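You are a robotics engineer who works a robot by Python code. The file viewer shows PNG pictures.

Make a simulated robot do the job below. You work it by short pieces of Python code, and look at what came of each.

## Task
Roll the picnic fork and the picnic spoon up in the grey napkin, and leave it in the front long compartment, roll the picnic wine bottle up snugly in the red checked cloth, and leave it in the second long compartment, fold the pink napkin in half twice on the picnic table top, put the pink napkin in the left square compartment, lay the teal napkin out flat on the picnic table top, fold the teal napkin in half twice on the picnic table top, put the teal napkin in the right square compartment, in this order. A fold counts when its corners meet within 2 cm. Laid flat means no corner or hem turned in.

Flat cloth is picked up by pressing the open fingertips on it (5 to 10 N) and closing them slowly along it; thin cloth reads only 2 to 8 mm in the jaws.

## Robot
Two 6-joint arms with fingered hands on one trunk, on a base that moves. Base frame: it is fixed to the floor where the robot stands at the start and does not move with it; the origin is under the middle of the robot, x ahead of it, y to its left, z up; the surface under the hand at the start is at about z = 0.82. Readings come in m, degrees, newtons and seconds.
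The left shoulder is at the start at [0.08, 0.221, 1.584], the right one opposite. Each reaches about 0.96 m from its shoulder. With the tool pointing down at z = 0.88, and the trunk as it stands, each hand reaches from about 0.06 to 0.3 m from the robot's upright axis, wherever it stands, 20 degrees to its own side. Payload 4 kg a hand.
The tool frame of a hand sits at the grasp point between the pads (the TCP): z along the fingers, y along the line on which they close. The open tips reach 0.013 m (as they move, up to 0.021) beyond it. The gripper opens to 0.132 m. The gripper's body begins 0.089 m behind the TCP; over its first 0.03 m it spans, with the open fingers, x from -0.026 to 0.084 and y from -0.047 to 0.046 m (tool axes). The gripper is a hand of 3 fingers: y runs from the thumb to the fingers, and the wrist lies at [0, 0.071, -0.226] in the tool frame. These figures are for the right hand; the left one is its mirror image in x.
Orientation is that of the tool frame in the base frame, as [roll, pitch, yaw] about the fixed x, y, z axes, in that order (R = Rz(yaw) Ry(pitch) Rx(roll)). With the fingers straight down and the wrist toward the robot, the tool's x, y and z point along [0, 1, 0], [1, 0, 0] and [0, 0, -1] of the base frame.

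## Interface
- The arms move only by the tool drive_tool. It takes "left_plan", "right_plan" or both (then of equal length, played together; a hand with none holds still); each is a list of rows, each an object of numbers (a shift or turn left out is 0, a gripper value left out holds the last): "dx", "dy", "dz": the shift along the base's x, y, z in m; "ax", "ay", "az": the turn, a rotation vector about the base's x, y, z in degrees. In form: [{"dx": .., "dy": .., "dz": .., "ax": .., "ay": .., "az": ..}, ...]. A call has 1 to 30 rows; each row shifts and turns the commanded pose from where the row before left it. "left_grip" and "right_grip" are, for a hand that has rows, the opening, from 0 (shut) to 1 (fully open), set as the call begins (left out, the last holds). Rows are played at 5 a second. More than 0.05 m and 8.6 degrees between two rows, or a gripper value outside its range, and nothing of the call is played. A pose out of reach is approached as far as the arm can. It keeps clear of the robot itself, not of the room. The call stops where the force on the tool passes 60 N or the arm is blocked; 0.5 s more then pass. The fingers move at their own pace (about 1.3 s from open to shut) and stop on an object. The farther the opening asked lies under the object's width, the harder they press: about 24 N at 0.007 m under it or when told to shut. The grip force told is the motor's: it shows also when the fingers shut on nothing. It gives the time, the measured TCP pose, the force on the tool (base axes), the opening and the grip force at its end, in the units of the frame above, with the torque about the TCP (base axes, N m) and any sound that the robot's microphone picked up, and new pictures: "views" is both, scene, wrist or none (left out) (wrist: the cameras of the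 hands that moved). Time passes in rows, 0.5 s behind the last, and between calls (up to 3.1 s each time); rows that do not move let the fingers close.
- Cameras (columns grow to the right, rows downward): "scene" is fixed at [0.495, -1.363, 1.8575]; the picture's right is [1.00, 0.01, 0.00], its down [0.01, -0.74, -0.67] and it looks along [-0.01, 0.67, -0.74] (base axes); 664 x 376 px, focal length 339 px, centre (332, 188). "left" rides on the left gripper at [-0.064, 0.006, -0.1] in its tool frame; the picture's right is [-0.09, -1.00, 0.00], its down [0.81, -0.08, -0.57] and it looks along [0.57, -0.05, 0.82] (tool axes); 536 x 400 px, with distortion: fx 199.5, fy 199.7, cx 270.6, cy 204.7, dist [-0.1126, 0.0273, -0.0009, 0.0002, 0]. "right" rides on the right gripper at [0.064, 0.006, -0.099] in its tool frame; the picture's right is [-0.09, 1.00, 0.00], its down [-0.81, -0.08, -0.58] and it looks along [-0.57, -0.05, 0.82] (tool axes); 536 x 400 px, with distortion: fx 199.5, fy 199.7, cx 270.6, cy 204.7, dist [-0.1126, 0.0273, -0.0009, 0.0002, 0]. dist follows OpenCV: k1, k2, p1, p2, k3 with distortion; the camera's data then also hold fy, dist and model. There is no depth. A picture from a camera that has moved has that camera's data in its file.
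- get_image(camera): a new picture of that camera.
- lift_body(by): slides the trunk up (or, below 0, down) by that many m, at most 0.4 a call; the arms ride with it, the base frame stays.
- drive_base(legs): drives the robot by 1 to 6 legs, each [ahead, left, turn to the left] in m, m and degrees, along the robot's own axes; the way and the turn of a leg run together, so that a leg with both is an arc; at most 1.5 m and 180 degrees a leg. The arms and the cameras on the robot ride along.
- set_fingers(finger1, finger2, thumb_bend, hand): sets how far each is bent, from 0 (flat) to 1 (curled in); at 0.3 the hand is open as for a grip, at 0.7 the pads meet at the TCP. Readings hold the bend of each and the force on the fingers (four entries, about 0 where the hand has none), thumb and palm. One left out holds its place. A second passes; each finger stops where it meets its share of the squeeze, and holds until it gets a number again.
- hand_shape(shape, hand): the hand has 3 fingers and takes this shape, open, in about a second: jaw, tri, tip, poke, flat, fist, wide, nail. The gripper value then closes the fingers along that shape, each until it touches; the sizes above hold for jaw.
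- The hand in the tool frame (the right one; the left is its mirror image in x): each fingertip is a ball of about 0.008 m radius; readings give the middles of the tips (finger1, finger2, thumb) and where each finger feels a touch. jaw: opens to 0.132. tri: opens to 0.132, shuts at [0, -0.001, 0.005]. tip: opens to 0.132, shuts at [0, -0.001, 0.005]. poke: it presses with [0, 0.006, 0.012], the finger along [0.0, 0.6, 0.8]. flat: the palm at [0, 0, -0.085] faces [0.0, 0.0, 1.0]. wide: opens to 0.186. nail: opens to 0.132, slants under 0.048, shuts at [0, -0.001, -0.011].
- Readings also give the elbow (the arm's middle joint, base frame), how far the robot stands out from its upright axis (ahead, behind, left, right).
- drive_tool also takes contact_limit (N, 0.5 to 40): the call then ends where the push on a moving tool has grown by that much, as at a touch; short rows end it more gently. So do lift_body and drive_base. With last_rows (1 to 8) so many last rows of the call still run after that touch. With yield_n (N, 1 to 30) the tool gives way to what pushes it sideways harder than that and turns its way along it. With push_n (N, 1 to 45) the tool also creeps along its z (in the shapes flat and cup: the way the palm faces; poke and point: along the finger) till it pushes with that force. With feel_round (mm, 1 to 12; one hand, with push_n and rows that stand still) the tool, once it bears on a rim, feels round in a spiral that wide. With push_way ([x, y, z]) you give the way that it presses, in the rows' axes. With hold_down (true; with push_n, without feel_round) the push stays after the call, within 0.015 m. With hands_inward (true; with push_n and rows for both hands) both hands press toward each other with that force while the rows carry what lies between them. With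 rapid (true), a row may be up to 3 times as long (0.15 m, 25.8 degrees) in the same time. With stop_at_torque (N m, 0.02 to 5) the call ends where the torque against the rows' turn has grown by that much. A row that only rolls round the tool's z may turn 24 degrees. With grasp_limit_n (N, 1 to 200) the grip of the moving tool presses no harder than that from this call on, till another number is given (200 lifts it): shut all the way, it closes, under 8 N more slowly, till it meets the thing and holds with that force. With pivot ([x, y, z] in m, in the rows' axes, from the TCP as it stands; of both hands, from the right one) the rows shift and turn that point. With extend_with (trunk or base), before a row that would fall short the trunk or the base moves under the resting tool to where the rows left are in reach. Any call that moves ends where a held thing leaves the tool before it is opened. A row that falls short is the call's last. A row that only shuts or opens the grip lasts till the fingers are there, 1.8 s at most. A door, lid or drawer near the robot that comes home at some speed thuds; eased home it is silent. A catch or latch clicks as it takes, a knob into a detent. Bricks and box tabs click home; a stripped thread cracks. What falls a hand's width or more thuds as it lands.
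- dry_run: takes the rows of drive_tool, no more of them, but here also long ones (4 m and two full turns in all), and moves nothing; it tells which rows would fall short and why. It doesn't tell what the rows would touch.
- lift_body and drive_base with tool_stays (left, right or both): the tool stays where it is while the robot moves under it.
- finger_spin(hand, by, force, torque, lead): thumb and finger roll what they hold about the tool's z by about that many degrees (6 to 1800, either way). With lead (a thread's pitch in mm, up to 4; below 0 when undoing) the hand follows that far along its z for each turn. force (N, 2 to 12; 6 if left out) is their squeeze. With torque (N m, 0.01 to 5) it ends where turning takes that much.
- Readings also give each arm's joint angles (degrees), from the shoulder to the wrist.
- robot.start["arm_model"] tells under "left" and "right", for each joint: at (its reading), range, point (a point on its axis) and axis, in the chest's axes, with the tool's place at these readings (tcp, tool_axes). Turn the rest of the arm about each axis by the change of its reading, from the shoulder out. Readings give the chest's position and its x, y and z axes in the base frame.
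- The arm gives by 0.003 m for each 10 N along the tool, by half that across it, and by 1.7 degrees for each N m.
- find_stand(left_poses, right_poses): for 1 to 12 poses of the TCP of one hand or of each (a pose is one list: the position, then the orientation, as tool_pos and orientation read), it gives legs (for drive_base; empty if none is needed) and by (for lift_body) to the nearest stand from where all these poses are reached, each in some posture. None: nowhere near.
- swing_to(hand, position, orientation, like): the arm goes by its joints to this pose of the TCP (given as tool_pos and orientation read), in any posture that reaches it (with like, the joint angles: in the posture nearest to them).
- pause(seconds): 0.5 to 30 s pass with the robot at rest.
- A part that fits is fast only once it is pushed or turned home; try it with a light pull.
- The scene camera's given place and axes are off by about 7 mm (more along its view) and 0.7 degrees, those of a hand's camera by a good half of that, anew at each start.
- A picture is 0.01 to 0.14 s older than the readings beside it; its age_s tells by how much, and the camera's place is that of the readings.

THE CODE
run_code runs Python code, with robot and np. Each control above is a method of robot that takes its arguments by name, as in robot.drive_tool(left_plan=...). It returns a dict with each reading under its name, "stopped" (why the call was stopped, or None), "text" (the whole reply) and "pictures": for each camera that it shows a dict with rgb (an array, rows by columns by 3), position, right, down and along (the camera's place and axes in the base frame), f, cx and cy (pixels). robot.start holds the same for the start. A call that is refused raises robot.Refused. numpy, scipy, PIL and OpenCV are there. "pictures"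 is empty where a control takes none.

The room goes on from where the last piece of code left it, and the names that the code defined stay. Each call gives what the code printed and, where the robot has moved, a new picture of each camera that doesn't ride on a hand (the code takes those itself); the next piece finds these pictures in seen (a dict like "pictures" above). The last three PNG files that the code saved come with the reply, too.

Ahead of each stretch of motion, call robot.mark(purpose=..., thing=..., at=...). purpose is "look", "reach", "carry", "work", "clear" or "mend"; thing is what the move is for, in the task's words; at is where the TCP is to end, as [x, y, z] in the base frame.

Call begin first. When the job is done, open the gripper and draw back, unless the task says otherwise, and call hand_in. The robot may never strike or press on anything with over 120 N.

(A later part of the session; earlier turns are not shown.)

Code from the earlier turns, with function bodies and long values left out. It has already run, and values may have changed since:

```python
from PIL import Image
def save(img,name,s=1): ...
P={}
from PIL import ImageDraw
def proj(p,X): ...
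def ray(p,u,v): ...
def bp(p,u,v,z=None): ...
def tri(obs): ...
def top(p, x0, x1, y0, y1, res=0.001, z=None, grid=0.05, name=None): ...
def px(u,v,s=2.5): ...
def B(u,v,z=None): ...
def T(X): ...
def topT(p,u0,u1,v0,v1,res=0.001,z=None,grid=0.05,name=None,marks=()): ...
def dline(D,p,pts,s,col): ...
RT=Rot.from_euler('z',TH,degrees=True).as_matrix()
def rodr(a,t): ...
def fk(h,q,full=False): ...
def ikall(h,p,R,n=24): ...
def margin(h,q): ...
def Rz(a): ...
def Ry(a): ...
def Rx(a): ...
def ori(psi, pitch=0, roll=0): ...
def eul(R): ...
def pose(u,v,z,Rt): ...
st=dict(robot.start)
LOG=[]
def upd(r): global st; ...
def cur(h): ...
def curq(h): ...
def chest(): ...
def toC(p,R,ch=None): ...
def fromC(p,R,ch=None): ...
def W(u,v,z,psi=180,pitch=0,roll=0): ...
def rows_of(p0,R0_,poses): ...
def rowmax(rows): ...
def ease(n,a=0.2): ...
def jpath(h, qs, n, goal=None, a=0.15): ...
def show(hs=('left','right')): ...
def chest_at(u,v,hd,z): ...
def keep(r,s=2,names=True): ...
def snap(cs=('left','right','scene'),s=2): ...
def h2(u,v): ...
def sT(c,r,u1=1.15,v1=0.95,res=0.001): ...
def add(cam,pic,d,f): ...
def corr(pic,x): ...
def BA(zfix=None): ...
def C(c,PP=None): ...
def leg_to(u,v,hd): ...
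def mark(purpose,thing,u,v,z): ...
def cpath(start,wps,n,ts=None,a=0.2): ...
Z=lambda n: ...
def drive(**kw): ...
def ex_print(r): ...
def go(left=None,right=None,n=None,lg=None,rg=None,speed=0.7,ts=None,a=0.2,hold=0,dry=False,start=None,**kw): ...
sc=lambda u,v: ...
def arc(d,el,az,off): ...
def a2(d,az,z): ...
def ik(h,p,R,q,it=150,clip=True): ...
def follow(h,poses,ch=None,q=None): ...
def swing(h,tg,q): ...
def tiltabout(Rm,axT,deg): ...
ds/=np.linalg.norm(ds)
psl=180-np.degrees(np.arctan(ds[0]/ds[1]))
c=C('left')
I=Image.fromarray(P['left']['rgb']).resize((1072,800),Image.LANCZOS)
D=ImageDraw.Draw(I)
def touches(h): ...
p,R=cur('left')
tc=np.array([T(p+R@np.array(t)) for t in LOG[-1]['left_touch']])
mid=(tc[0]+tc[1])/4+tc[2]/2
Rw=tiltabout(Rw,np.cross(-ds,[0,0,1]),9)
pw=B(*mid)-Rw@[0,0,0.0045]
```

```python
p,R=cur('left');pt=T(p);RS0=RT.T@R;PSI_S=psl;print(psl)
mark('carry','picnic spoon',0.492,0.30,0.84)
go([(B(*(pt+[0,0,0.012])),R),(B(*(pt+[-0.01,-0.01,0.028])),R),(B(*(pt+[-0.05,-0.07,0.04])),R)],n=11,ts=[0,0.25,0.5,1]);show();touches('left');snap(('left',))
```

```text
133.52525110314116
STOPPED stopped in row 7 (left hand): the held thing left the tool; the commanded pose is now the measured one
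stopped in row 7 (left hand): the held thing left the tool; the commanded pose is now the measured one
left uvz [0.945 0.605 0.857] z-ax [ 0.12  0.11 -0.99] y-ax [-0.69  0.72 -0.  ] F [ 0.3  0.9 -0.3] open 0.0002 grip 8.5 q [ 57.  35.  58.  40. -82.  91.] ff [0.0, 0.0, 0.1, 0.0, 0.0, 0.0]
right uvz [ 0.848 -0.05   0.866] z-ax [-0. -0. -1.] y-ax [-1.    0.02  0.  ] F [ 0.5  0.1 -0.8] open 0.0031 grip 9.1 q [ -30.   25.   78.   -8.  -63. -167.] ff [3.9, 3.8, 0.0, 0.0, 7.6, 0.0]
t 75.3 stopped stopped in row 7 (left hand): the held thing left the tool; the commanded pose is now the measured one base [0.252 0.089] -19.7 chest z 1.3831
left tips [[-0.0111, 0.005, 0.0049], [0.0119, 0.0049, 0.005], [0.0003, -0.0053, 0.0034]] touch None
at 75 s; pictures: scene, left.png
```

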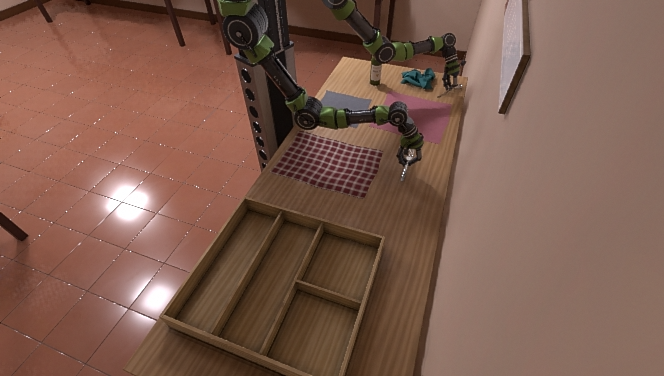

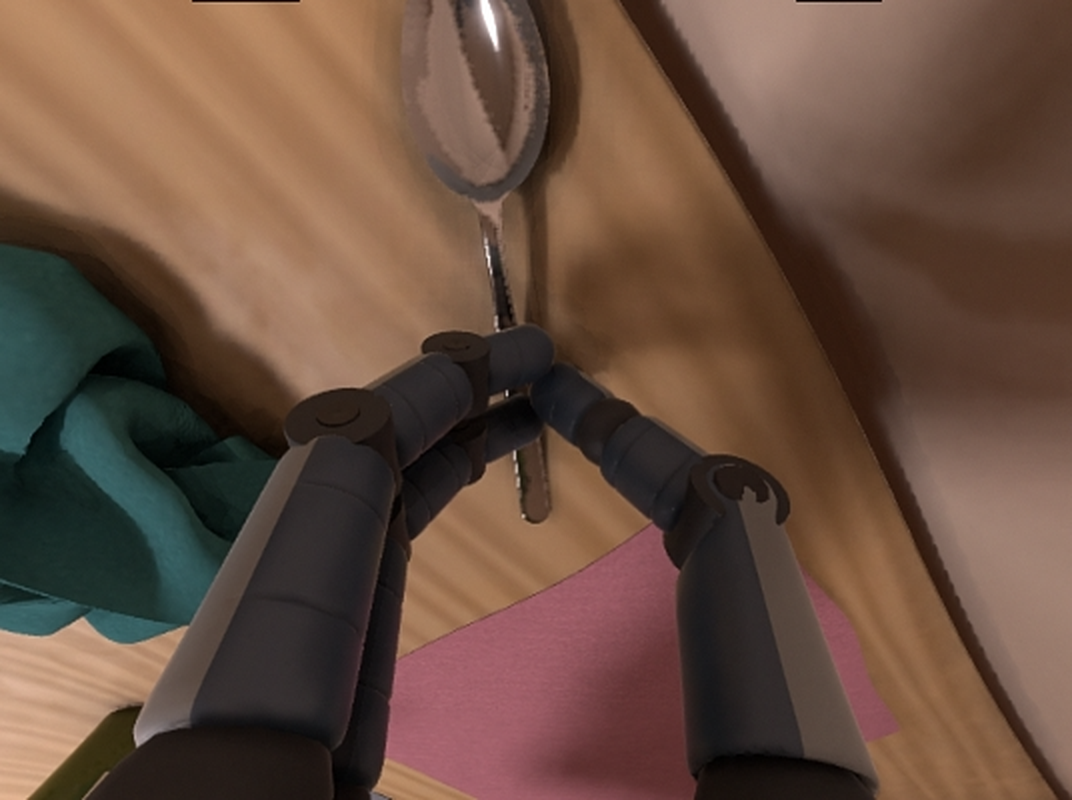

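```python
Pd=dict(P);snap(('right',))
n2=T(bp(C('left'),*h2(491,212),0.839));e2=T(bp(C('left'),*h2(537,522),0.824));print(n2,e2,np.linalg.norm(n2-e2))
ds=(e2-n2);ds[2]=0;ds/=np.linalg.norm(ds);psl=180-np.degrees(np.arctan(ds[0]/ds[1]));print(psl,n2-0.033*ds)
print([(l['t'],l['right_opening']) for l in LOG if l['t']>36]);touches('right')
for u_,v_,ps_ in[(0.935,0.685,180),(0.94,0.68,175)]:
    s=[q for q in ikall('left',*toC(*W(u_,v_,0.837,ps_)),10) if q[4]<0];print(s)
    pp,RR,axs,pts=fk('left',s[0],True);print([T(fromC(x,np.eye(3))[0]) for x in pts])
```

```text
[0.968 0.653 0.839] [0.894 0.549 0.824] 0.12815839842765345
144.48502430951504 [0.987 0.679 0.839]
[(37.2, 0.0047), (39.0, 0.0046), (41.2, 0.0049), (43.2, 0.0049), (47.2, 0.0047), (50.3, 0.0047), (51.6, 0.0047), (52.8, 0.0047), (54.0, 0.0035), (56.8, 0.0039), (58.9, 0.0039), (61.3, 0.0033), (62.5, 0.0033), (64.4, 0.0041), (66.8, 0.0041), (69.0, 0.0041), (70.3, 0.0041), (72.1, 0.0041), (73.6, 0.0041), (75.3, 0.0031)]
right tips [[0.0121, 0.0091, 0.006], [-0.0117, 0.009, 0.0049], [0.0004, -0.0115, 0.0041]] touch [[0.0119, 0.003, 0.0062], [-0.0121, 0.0031, 0.0043], [-0.0004, -0.0043, 0.004]]
[array([ 61.212,  44.116,  39.313,  31.048, -55.464, 126.994])]
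[array([0.397, 0.272, 1.487]), array([0.397, 0.272, 1.383]), array([0.613, 0.463, 1.14 ]), array([0.691, 0.532, 1.089]), array([0.864, 0.685, 1.063]), array([0.909, 0.685, 1.009])]
[array([ 60.973,  45.739,  36.272,  33.626, -56.802, 121.279])]
[array([0.397, 0.272, 1.487]), array([0.397, 0.272, 1.383]), array([0.619, 0.466, 1.148]), array([0.696, 0.534, 1.095]), array([0.869, 0.686, 1.063]), array([0.914, 0.682, 1.009])]
at 75 s; pictures: right.png
```

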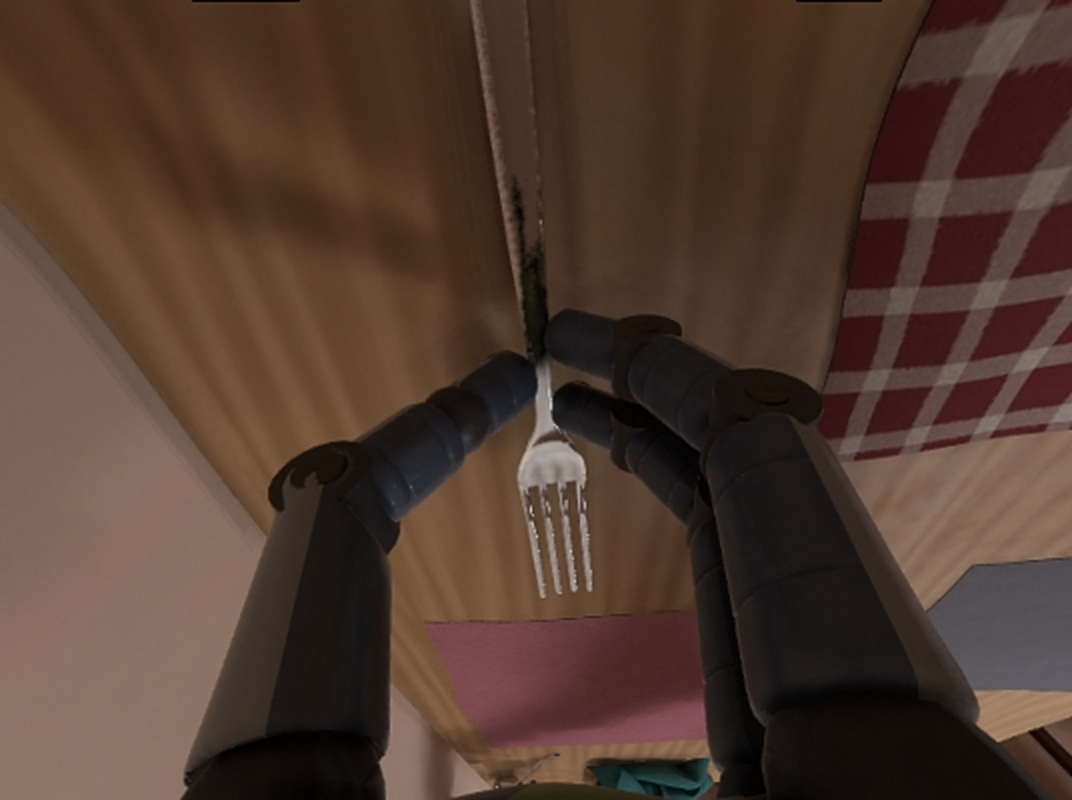

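```python
mark('mend','picnic spoon',0.937,0.685,0.837)
def spoonpose(m,psi,slope=9,z=0.8322):
    d=np.array([-np.sin(np.radians(180-psi)),-np.cos(np.radians(180-psi)),0])
    Rw=tiltabout(W(0,0,0,psi)[1],np.cross(-d,[0,0,1]),slope);return B(m[0],m[1],z)-Rw@[0,0,0.0045],Rw
mid=n2+0.049*ds
pw,Rw=spoonpose(mid,psl)
go([(pw+[0,0,0.014],Rw),(pw,Rw)],n=6,lg=0.14)
drive(left_plan=Z(2),left_grip=0,grasp_limit_n=3);show(('left',));touches('left');snap(('left',))
```

```text
left uvz [0.939 0.612 0.838] z-ax [ 0.09  0.13 -0.99] y-ax [-0.81  0.58 -0.  ] F [0.1 0.  1.2] open 0.004 grip 2.5 q [ 57.  33.  59.  37. -74.  98.] ff [1.7, 1.2, 0.0, 0.0, 3.4, 0.0]
t 79.1 stopped None base [0.252 0.089] -19.7 chest z 1.3831
left tips [[-0.0114, 0.009, 0.0063], [0.0124, 0.01, 0.0045], [0.0002, -0.012, 0.0038]] touch [[-0.0115, 0.0039, 0.0074], [0.0122, 0.004, 0.0074], [0.0003, -0.0049, 0.0065]]
at 79 s; pictures: scene, left.png
```

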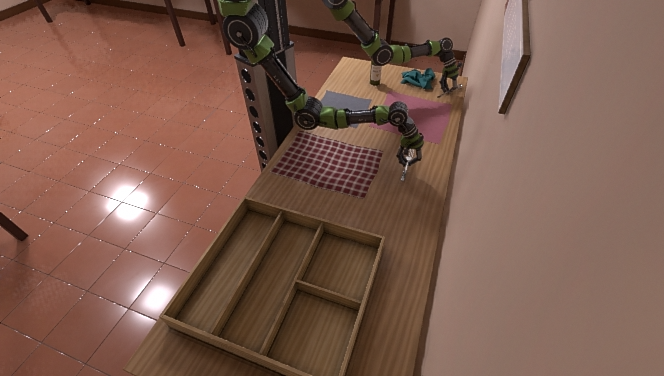

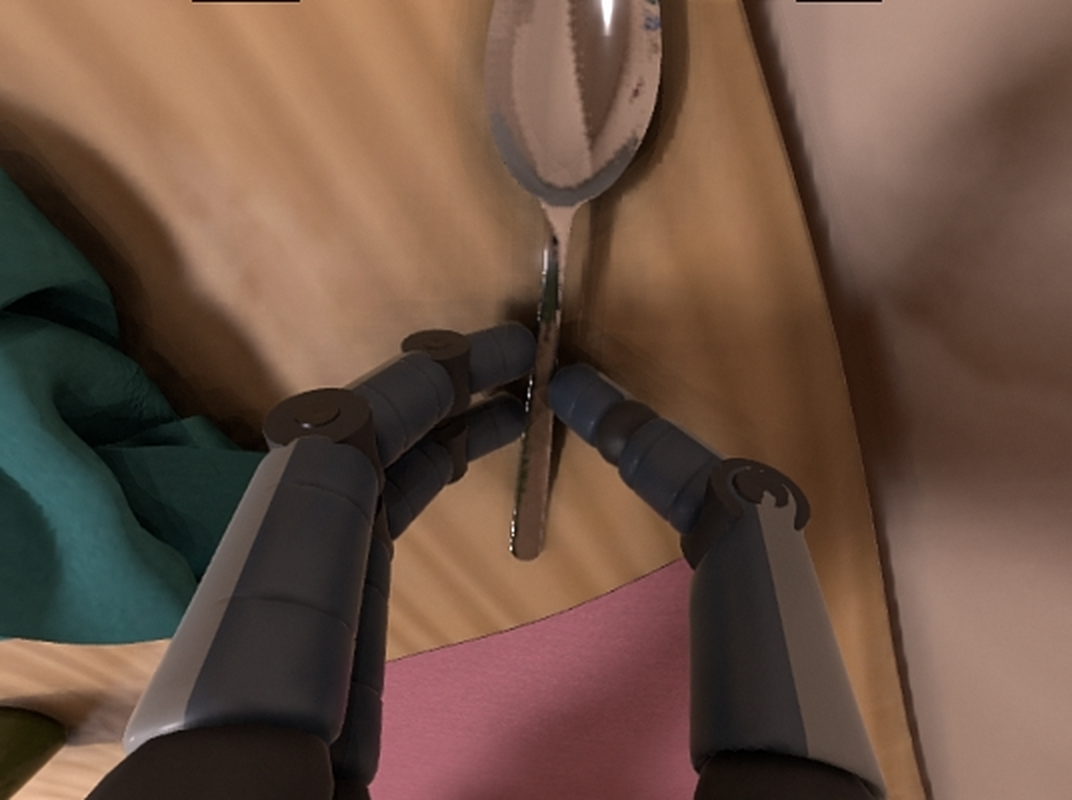

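```python
go(spoonpose([0.937,0.607],180),n=8);show(('left',));touches('left');snap(('left',));save(P['left']['rgb'],'a.png',1.5);Pe=dict(P)
go([spoonpose([0.937,0.612],180,6,0.852),W(0.937,0.66,0.868,180),W(0.937,0.683,0.858,180)],n=10,lg=0.42,ts=[0,0.4,0.75,1]);show(('left',));snap(('left',));Pf=dict(P);print(st['left_fingertips'])
```

```text
left uvz [0.937 0.608 0.837] z-ax [ 0.    0.15 -0.99] y-ax [-1. -0. -0.] F [-0.3  0.6  4.2] open 0.0043 grip 3.5 q [ 53.  28.  67.  17. -58. 140.] ff [0.3, 6.0, 0.0, 0.0, 5.4, 0.1]
t 81.2 stopped None base [0.252 0.089] -19.7 chest z 1.382
left tips [[-0.0118, 0.0066, 0.0052], [0.0123, 0.0139, 0.006], [0.0002, -0.012, 0.0038]] touch [None, [0.0142, 0.0089, 0.0093], [-0.0016, -0.0059, 0.006]]
left uvz [0.938 0.682 0.854] z-ax [-0.  0. -1.] y-ax [-1. -0.  0.] F [-0.3 -0.1 -0.6] open 0.0553 grip 0.1 q [ 61.  42.  47.  29. -60. 130.] ff [0.1, 0.1, 0.0, 0.1, 0.0, 0.0]
t 83.6 stopped None base [0.252 0.089] -19.7 chest z 1.3824
[[-0.0118, 0.0354, 0.0043], [0.0114, 0.0357, 0.0057], [0.0004, -0.0367, 0.0043]]
at 84 s; pictures: scene, a.png, left.png
```

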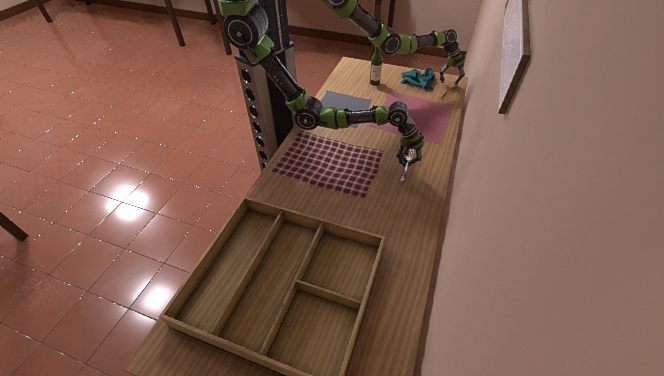

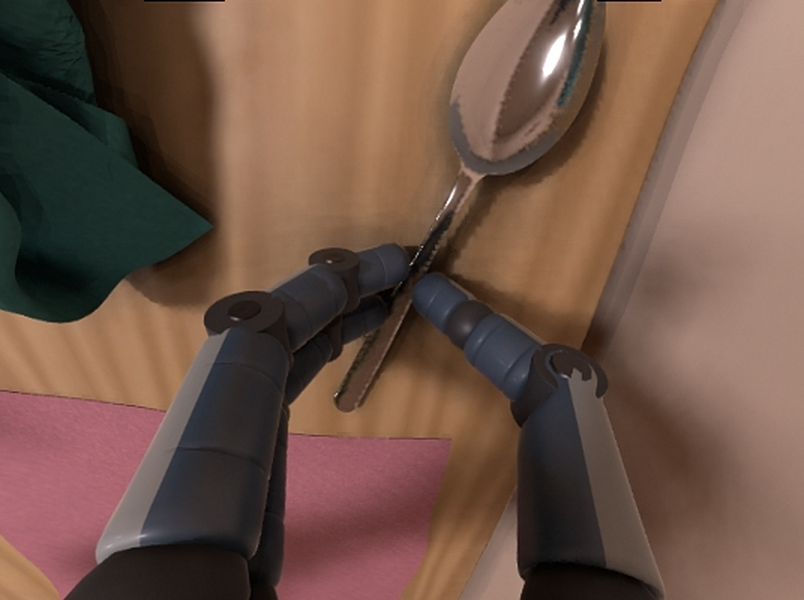

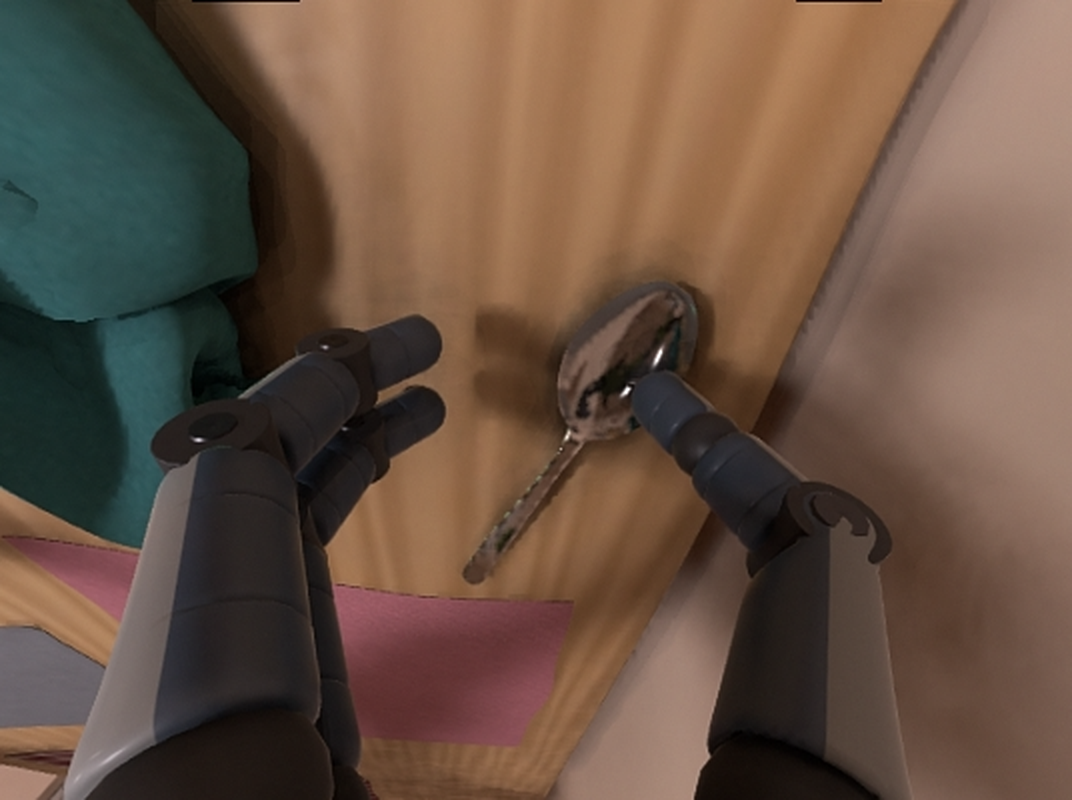

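```python
n2=T(bp(C('left'),*h2(574,441),0.839));e2=T(bp(C('left'),*h2(472,581),0.824));t2=T(bp(C('left'),*h2(677,284),0.835));print(n2,e2,t2)
X,e=tri([(C('left',Pe),*px(469,178,1.5)),(C('left'),*h2(574,441))]);print('junction',T(X),e)
ds=(e2-t2);ds[2]=0;ds/=np.linalg.norm(ds);psl=180-np.degrees(np.arctan(ds[0]/ds[1]))
topT(C('left'),0.92,1.01,0.63,0.73,res=0.0002,z=0.834,grid=0.01,name='a.png')
bc=n2-0.030*ds;print(psl,bc)
chx=(chest()[0]-[0,0,0.07],chest()[1])
s=[q for q in ikall('left',*toC(*W(bc[0],bc[1],0.838,psl),chx),10) if q[4]<0];print(s)
pp,RR,axs,pts=fk('left',s[0],True);print([T(fromC(x,np.eye(3),chx)[0]) for x in pts])
```

```text
[0.953 0.654 0.839] [0.912 0.532 0.824] [0.976 0.714 0.835]
junction [0.955 0.654 0.839] [np.float64(0.0013481150517181226), np.float64(0.0013481150517181222)]
160.37769048089865 [0.963 0.683 0.839]
[array([ 60.789,  52.985,  34.573,  36.633, -69.638, 111.693])]
[array([0.397, 0.272, 1.416]), array([0.397, 0.271, 1.312]), array([0.64 , 0.483, 1.116]), array([0.721, 0.554, 1.074]), array([0.896, 0.706, 1.064]), array([0.939, 0.691, 1.01 ])]
at 84 s; pictures: a.png
```

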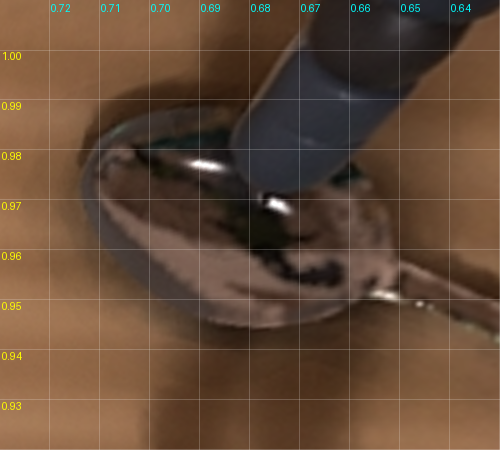

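```python
r=upd(robot.lift_body(by=-0.07,tool_stays='both'));ex_print(r)
go([W(0.9635,0.6805,0.855,psl),W(0.9645,0.6805,0.838,psl)],n=8,ts=[0,0.55,1]);show();snap(('left',));save(P['left']['rgb'],'a.png',2)
```

```text
left uvz [0.964 0.681 0.838] z-ax [-0.01 -0.   -1.  ] y-ax [-0.94  0.33  0.01] F [-0.3  0.3  0.4] open 0.0553 grip 0.2 q [ 61.  52.  38.  36. -71. 113.] ff [0.0, 0.1, 0.0, 0.0, 0.0, 0.0]
right uvz [ 0.848 -0.05   0.866] z-ax [-0. -0. -1.] y-ax [-1.    0.02  0.  ] F [-0.4 -0.   0. ] open 0.0037 grip 9.2 q [ -30.   27.   86.   -8.  -74. -169.] ff [4.4, 3.9, 0.0, 0.0, 8.3, 0.1]
t 88.0 stopped None base [0.252 0.089] -19.7 chest z 1.3134
at 88 s; pictures: scene, left.png, a.png
```

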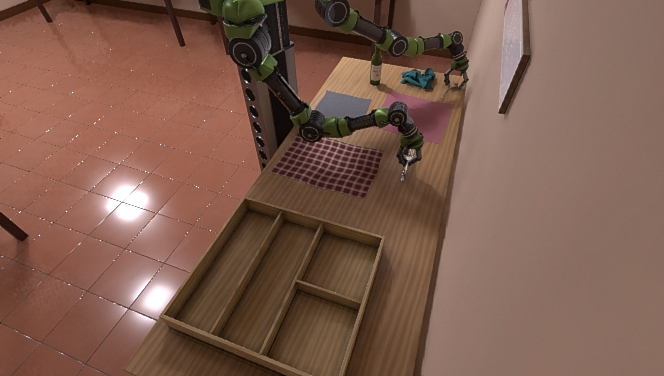

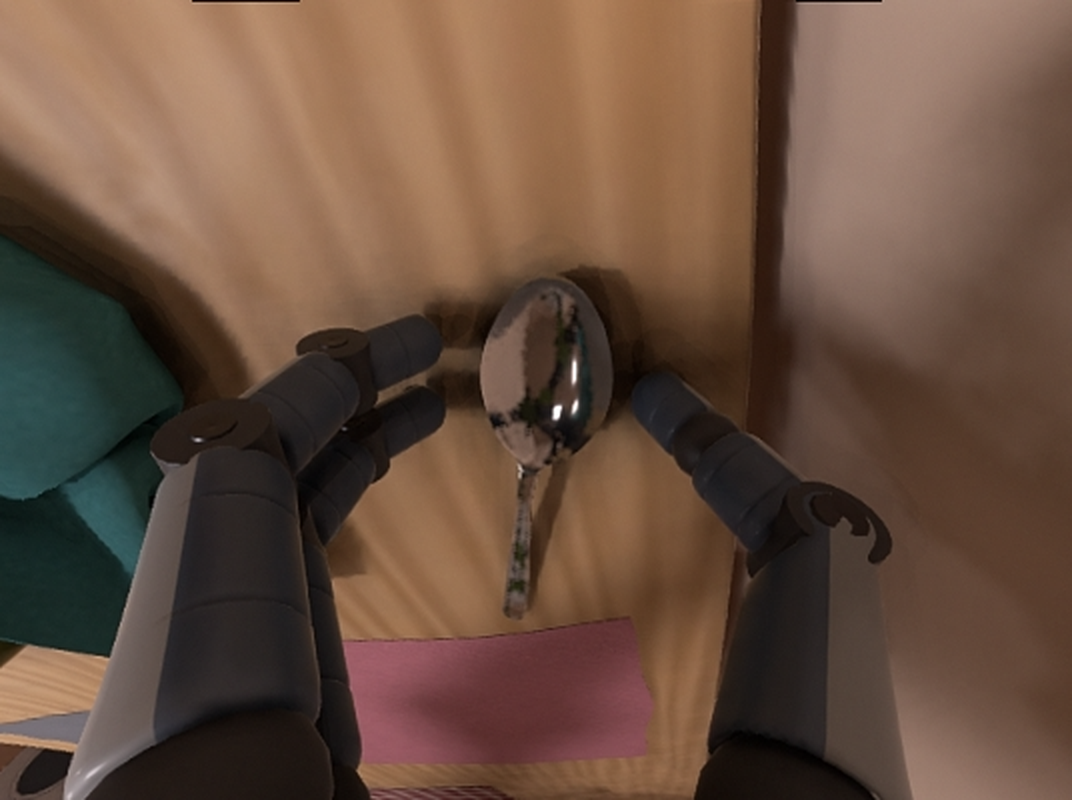

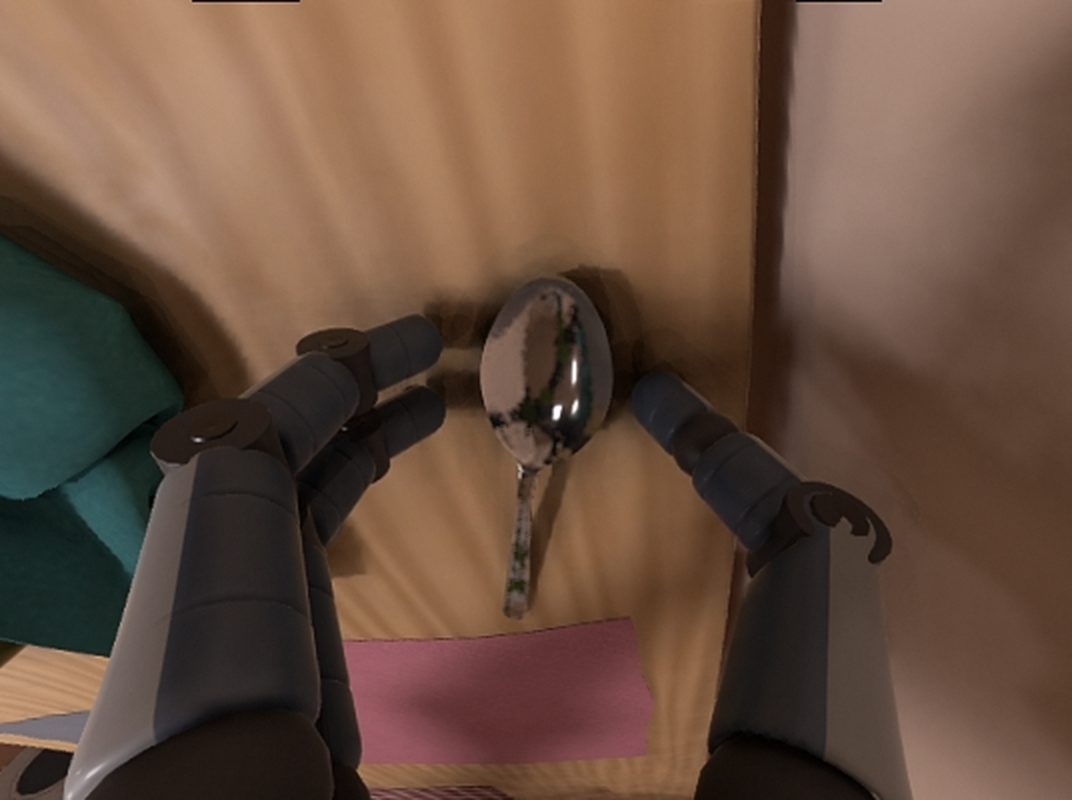

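```python
go(W(0.9665,0.680,0.838,psl),n=3,hold=2,lg=0,grasp_limit_n=4);show(('left',));touches('left');snap(('left',))
```

```text
left uvz [0.967 0.68  0.838] z-ax [ 0. -0. -1.] y-ax [-0.94  0.33 -0.  ] F [ 0.5 -0.3 -0.4] open 0.0272 grip 4.1 q [ 61.  52.  37.  36. -70. 113.] ff [0.0, 0.0, 0.0, 0.1, 0.1, 0.1]
t 89.6 stopped None base [0.252 0.089] -19.7 chest z 1.3134
left tips [[-0.0128, 0.0194, 0.0047], [0.0121, 0.0223, 0.0045], [0.0002, -0.0232, 0.0051]] touch None
at 90 s; pictures: scene, left.png
```

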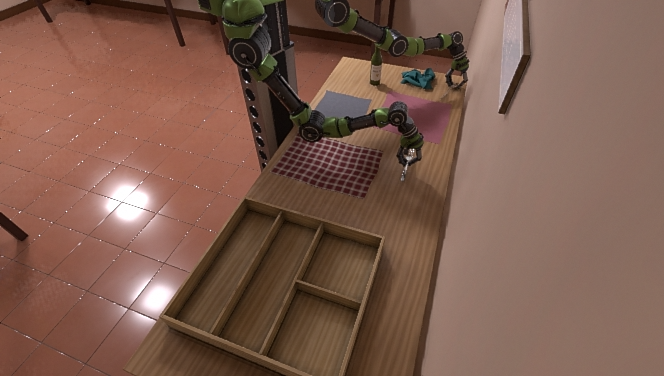

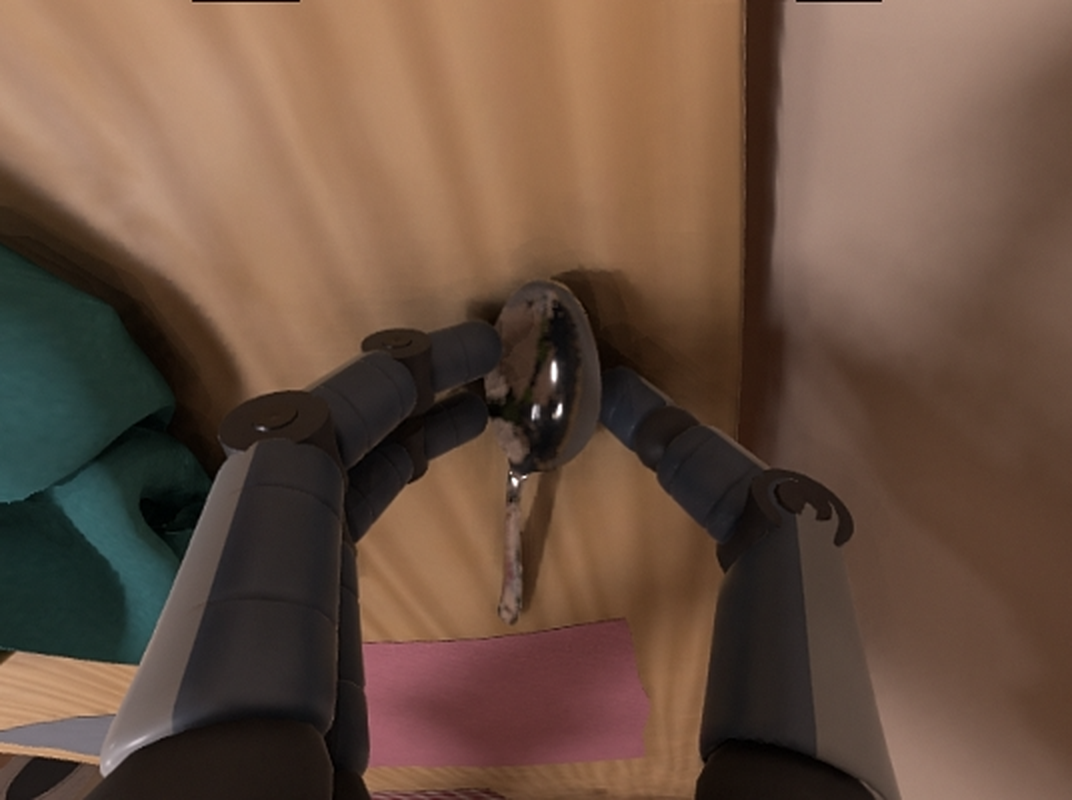

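```python
r=drive(left_plan=[dict(dz=0.002),dict(dz=0.002)]+Z(4));show(('left',));touches('left');snap(('left',))
```

```text
STOPPED stopped in row 4 (left hand): the held thing left the tool; the commanded pose is now the measured one
stopped in row 4 (left hand): the held thing left the tool; the commanded pose is now the measured one
left uvz [0.966 0.681 0.841] z-ax [ 0. -0. -1.] y-ax [-0.94  0.33 -0.  ] F [-0.6 -0.3  0. ] open 0.0102 grip 0.1 q [ 61.  52.  38.  36. -71. 113.] ff [0.8, 0.0, 0.0, 0.0, 0.6, 0.0]
t 90.8 stopped stopped in row 4 (left hand): the held thing left the tool; the commanded pose is now the measured one base [0.252 0.089] -19.7 chest z 1.3134
left tips [[-0.0122, 0.0135, 0.0056], [0.012, 0.0148, 0.0044], [0.0, -0.0135, 0.0048]] touch [[-0.0162, 0.0118, 0.014], None, [0.0003, -0.0058, 0.0023]]
at 91 s; pictures: scene, left.png
```

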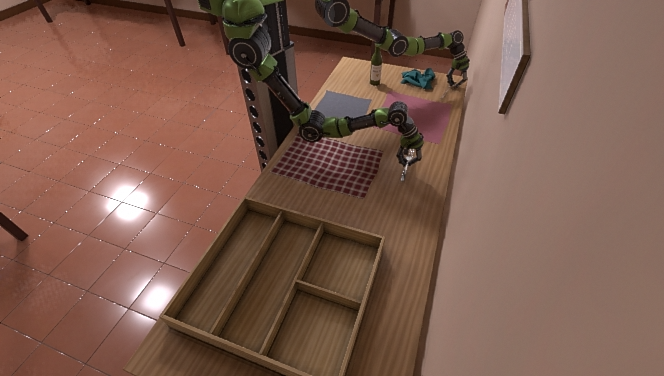

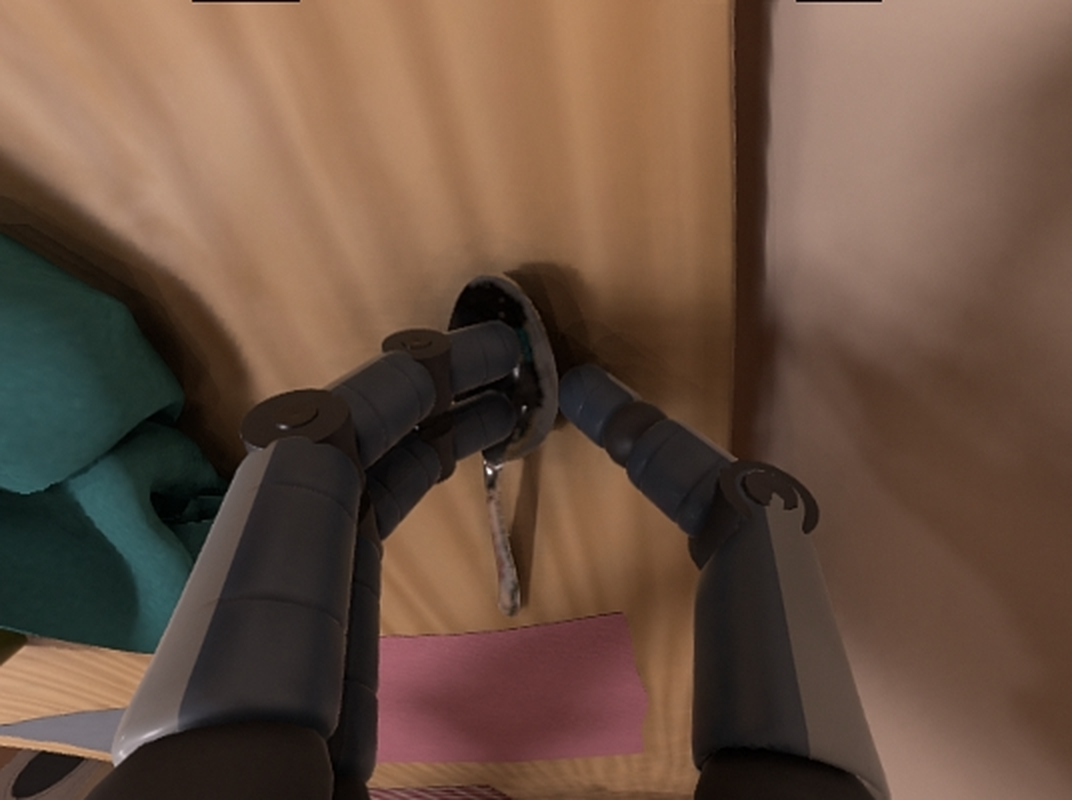

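```python
r=drive(left_plan=Z(3),left_grip=0,grasp_limit_n=10);show(('left',));touches('left');snap(('left',))
```

```text
left uvz [0.968 0.681 0.846] z-ax [-0.  0. -1.] y-ax [-0.94  0.33  0.  ] F [-1.5 -0.1  5.9] open 0.0047 grip 4.6 q [ 61.  52.  38.  36. -71. 113.] ff [4.9, 4.7, 0.0, 0.1, 5.4, 0.0]
t 92.0 stopped None base [0.252 0.089] -19.7 chest z 1.3123
left tips [[-0.0123, 0.0085, 0.0046], [0.0123, 0.0083, 0.0054], [-0.0001, -0.0118, 0.004]] touch [[-0.0155, 0.0071, 0.0144], [0.0162, 0.0057, 0.0142], [0.0006, -0.0049, 0.0031]]
at 92 s; pictures: scene, left.png
```

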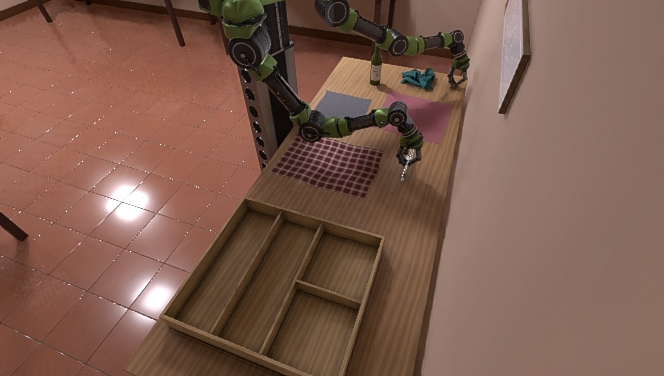

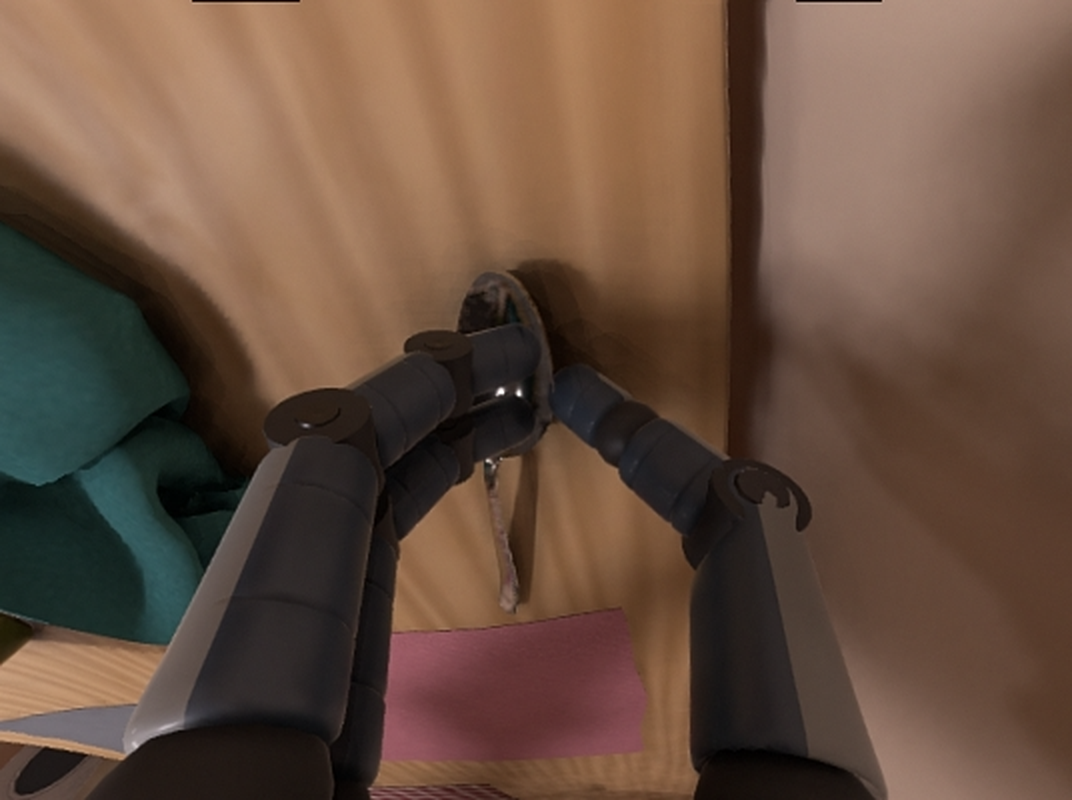

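```python
r=drive(left_plan=[dict(dz=0.002)]*4+Z(2),left_grip=0,grasp_limit_n=10);show(('left',));touches('left');snap(('left',))
```

```text
left uvz [0.967 0.68  0.85 ] z-ax [-0.  0. -1.] y-ax [-0.94  0.33  0.  ] F [ 0.1 -0.5  0.2] open 0.003 grip 10.1 q [ 61.  51.  40.  36. -72. 114.] ff [3.8, 4.1, 0.0, 0.0, 7.4, 0.0]
t 93.5 stopped None base [0.252 0.089] -19.7 chest z 1.3132
left tips [[-0.0125, 0.0071, 0.0049], [0.0119, 0.007, 0.0048], [0.0, -0.0099, 0.0031]] touch [[-0.0142, 0.0016, 0.0046], [0.0131, 0.002, 0.0057], [0.0009, -0.0027, 0.0042]]
at 94 s; pictures: scene, left.png
```

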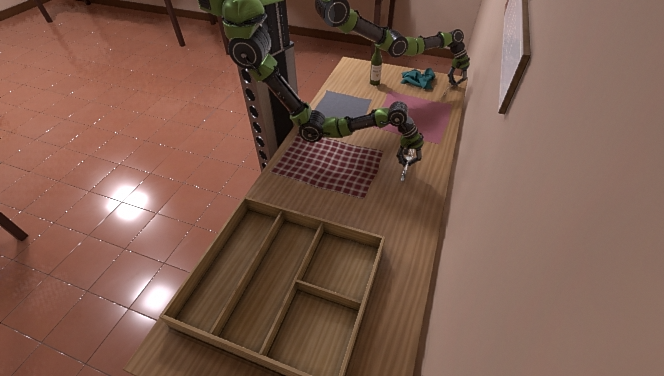

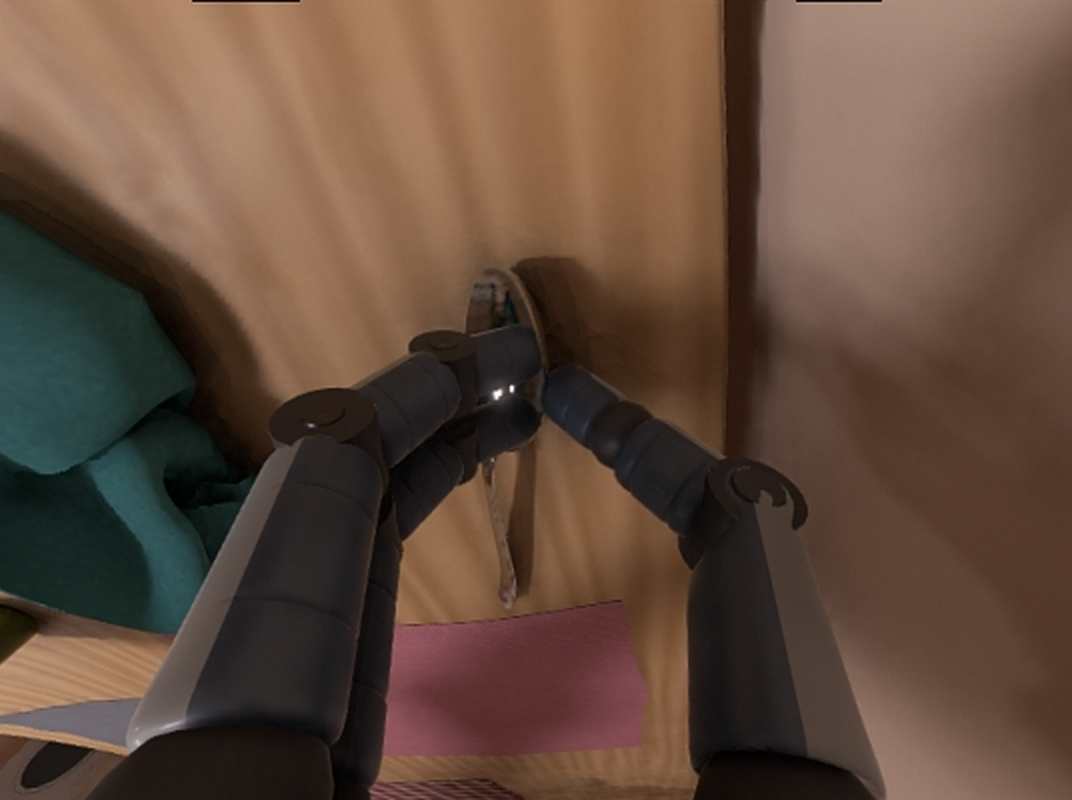

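```python
save(np.clip(P['left']['rgb'][120:320,200:320]*1.7,0,255).astype(np.uint8),'a.png',6)
snap(('right',));save(np.clip(P['right']['rgb'][365:400,235:295]*1.7,0,255).astype(np.uint8),'right.png',14)
save(np.clip(P['scene']['rgb'][60:105,435:475]*1.3,0,255).astype(np.uint8),'b.png',18) if 'scene' in P else 0
snap(('scene',));save(np.clip(P['scene']['rgb'][60:105,435:475]*1.3,0,255).astype(np.uint8),'b.png',18)
p,R=cur('left')
for z in(0.821,0.826,0.831):print(z,R.T@(bp(C('left'),*h2(467,325),z)-p),R.T@(bp(C('left'),*h2(508,603),z)-p))
```

```text
0.821 [-0.01   0.025  0.029] [0.166 0.004 0.029]
0.826 [-0.012  0.024  0.024] [0.156 0.004 0.024]
0.831 [-0.015  0.023  0.019] [0.147 0.004 0.019]
at 94 s; pictures: a.png, right.png, b.png
```

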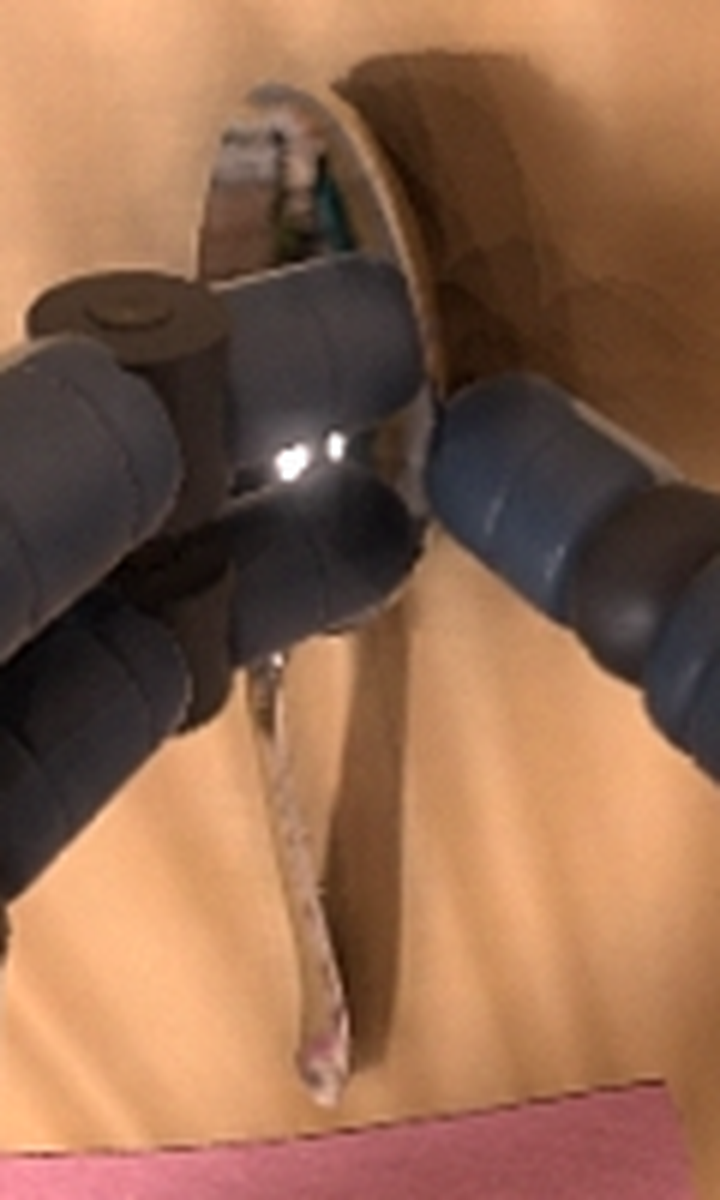

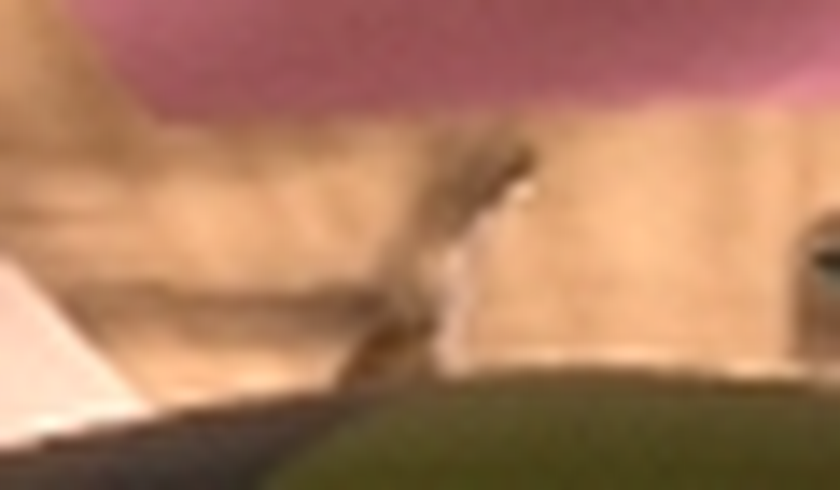

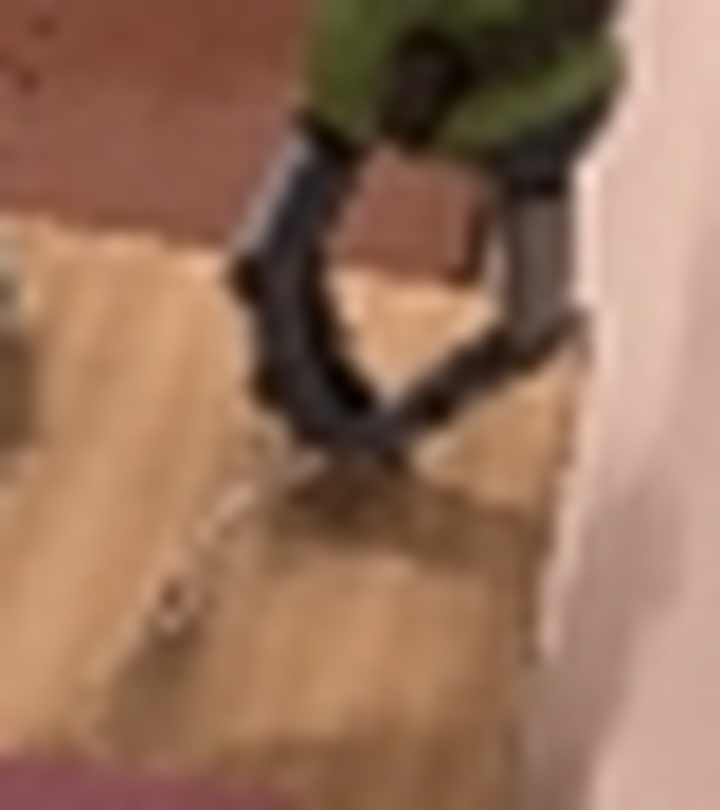

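```python
p,R=cur('left');pt=T(p);PSI_S=psl
mark('carry','picnic spoon',0.492,0.25,0.85)
go([(B(*(pt+[-0.002,-0.002,0.014])),R),(B(*(pt+[-0.02,-0.04,0.026])),R),(B(*(pt+[-0.06,-0.16,0.03])),R)],n=14,ts=[0,0.25,0.55,1]);show();touches('left');snap(('left',))
```

```text
left uvz [0.908 0.521 0.881] z-ax [ 0. -0. -1.] y-ax [-0.94  0.33 -0.  ] F [ 0.4  0.  -0.7] open 0.0024 grip 9.5 q [ 52.  25.  91.  30. -89. 136.] ff [4.1, 4.2, 0.0, 0.0, 8.4, 0.0]
right uvz [ 0.847 -0.051  0.866] z-ax [-0. -0. -1.] y-ax [-1.    0.02  0.  ] F [ 0.6  0.2 -0.2] open 0.0037 grip 8.9 q [ -30.   27.   86.   -8.  -74. -169.] ff [4.5, 4.0, 0.1, 0.1, 8.3, 0.0]
t 97.5 stopped None base [0.252 0.089] -19.7 chest z 1.3132
left tips [[-0.0125, 0.0071, 0.0049], [0.011, 0.0057, 0.0051], [0.0, -0.0099, 0.0031]] touch [[-0.0129, 0.0009, 0.0038], [0.0129, 0.0006, 0.0036], [-0.0004, -0.0025, 0.0033]]
at 97 s; pictures: scene, left.png
```

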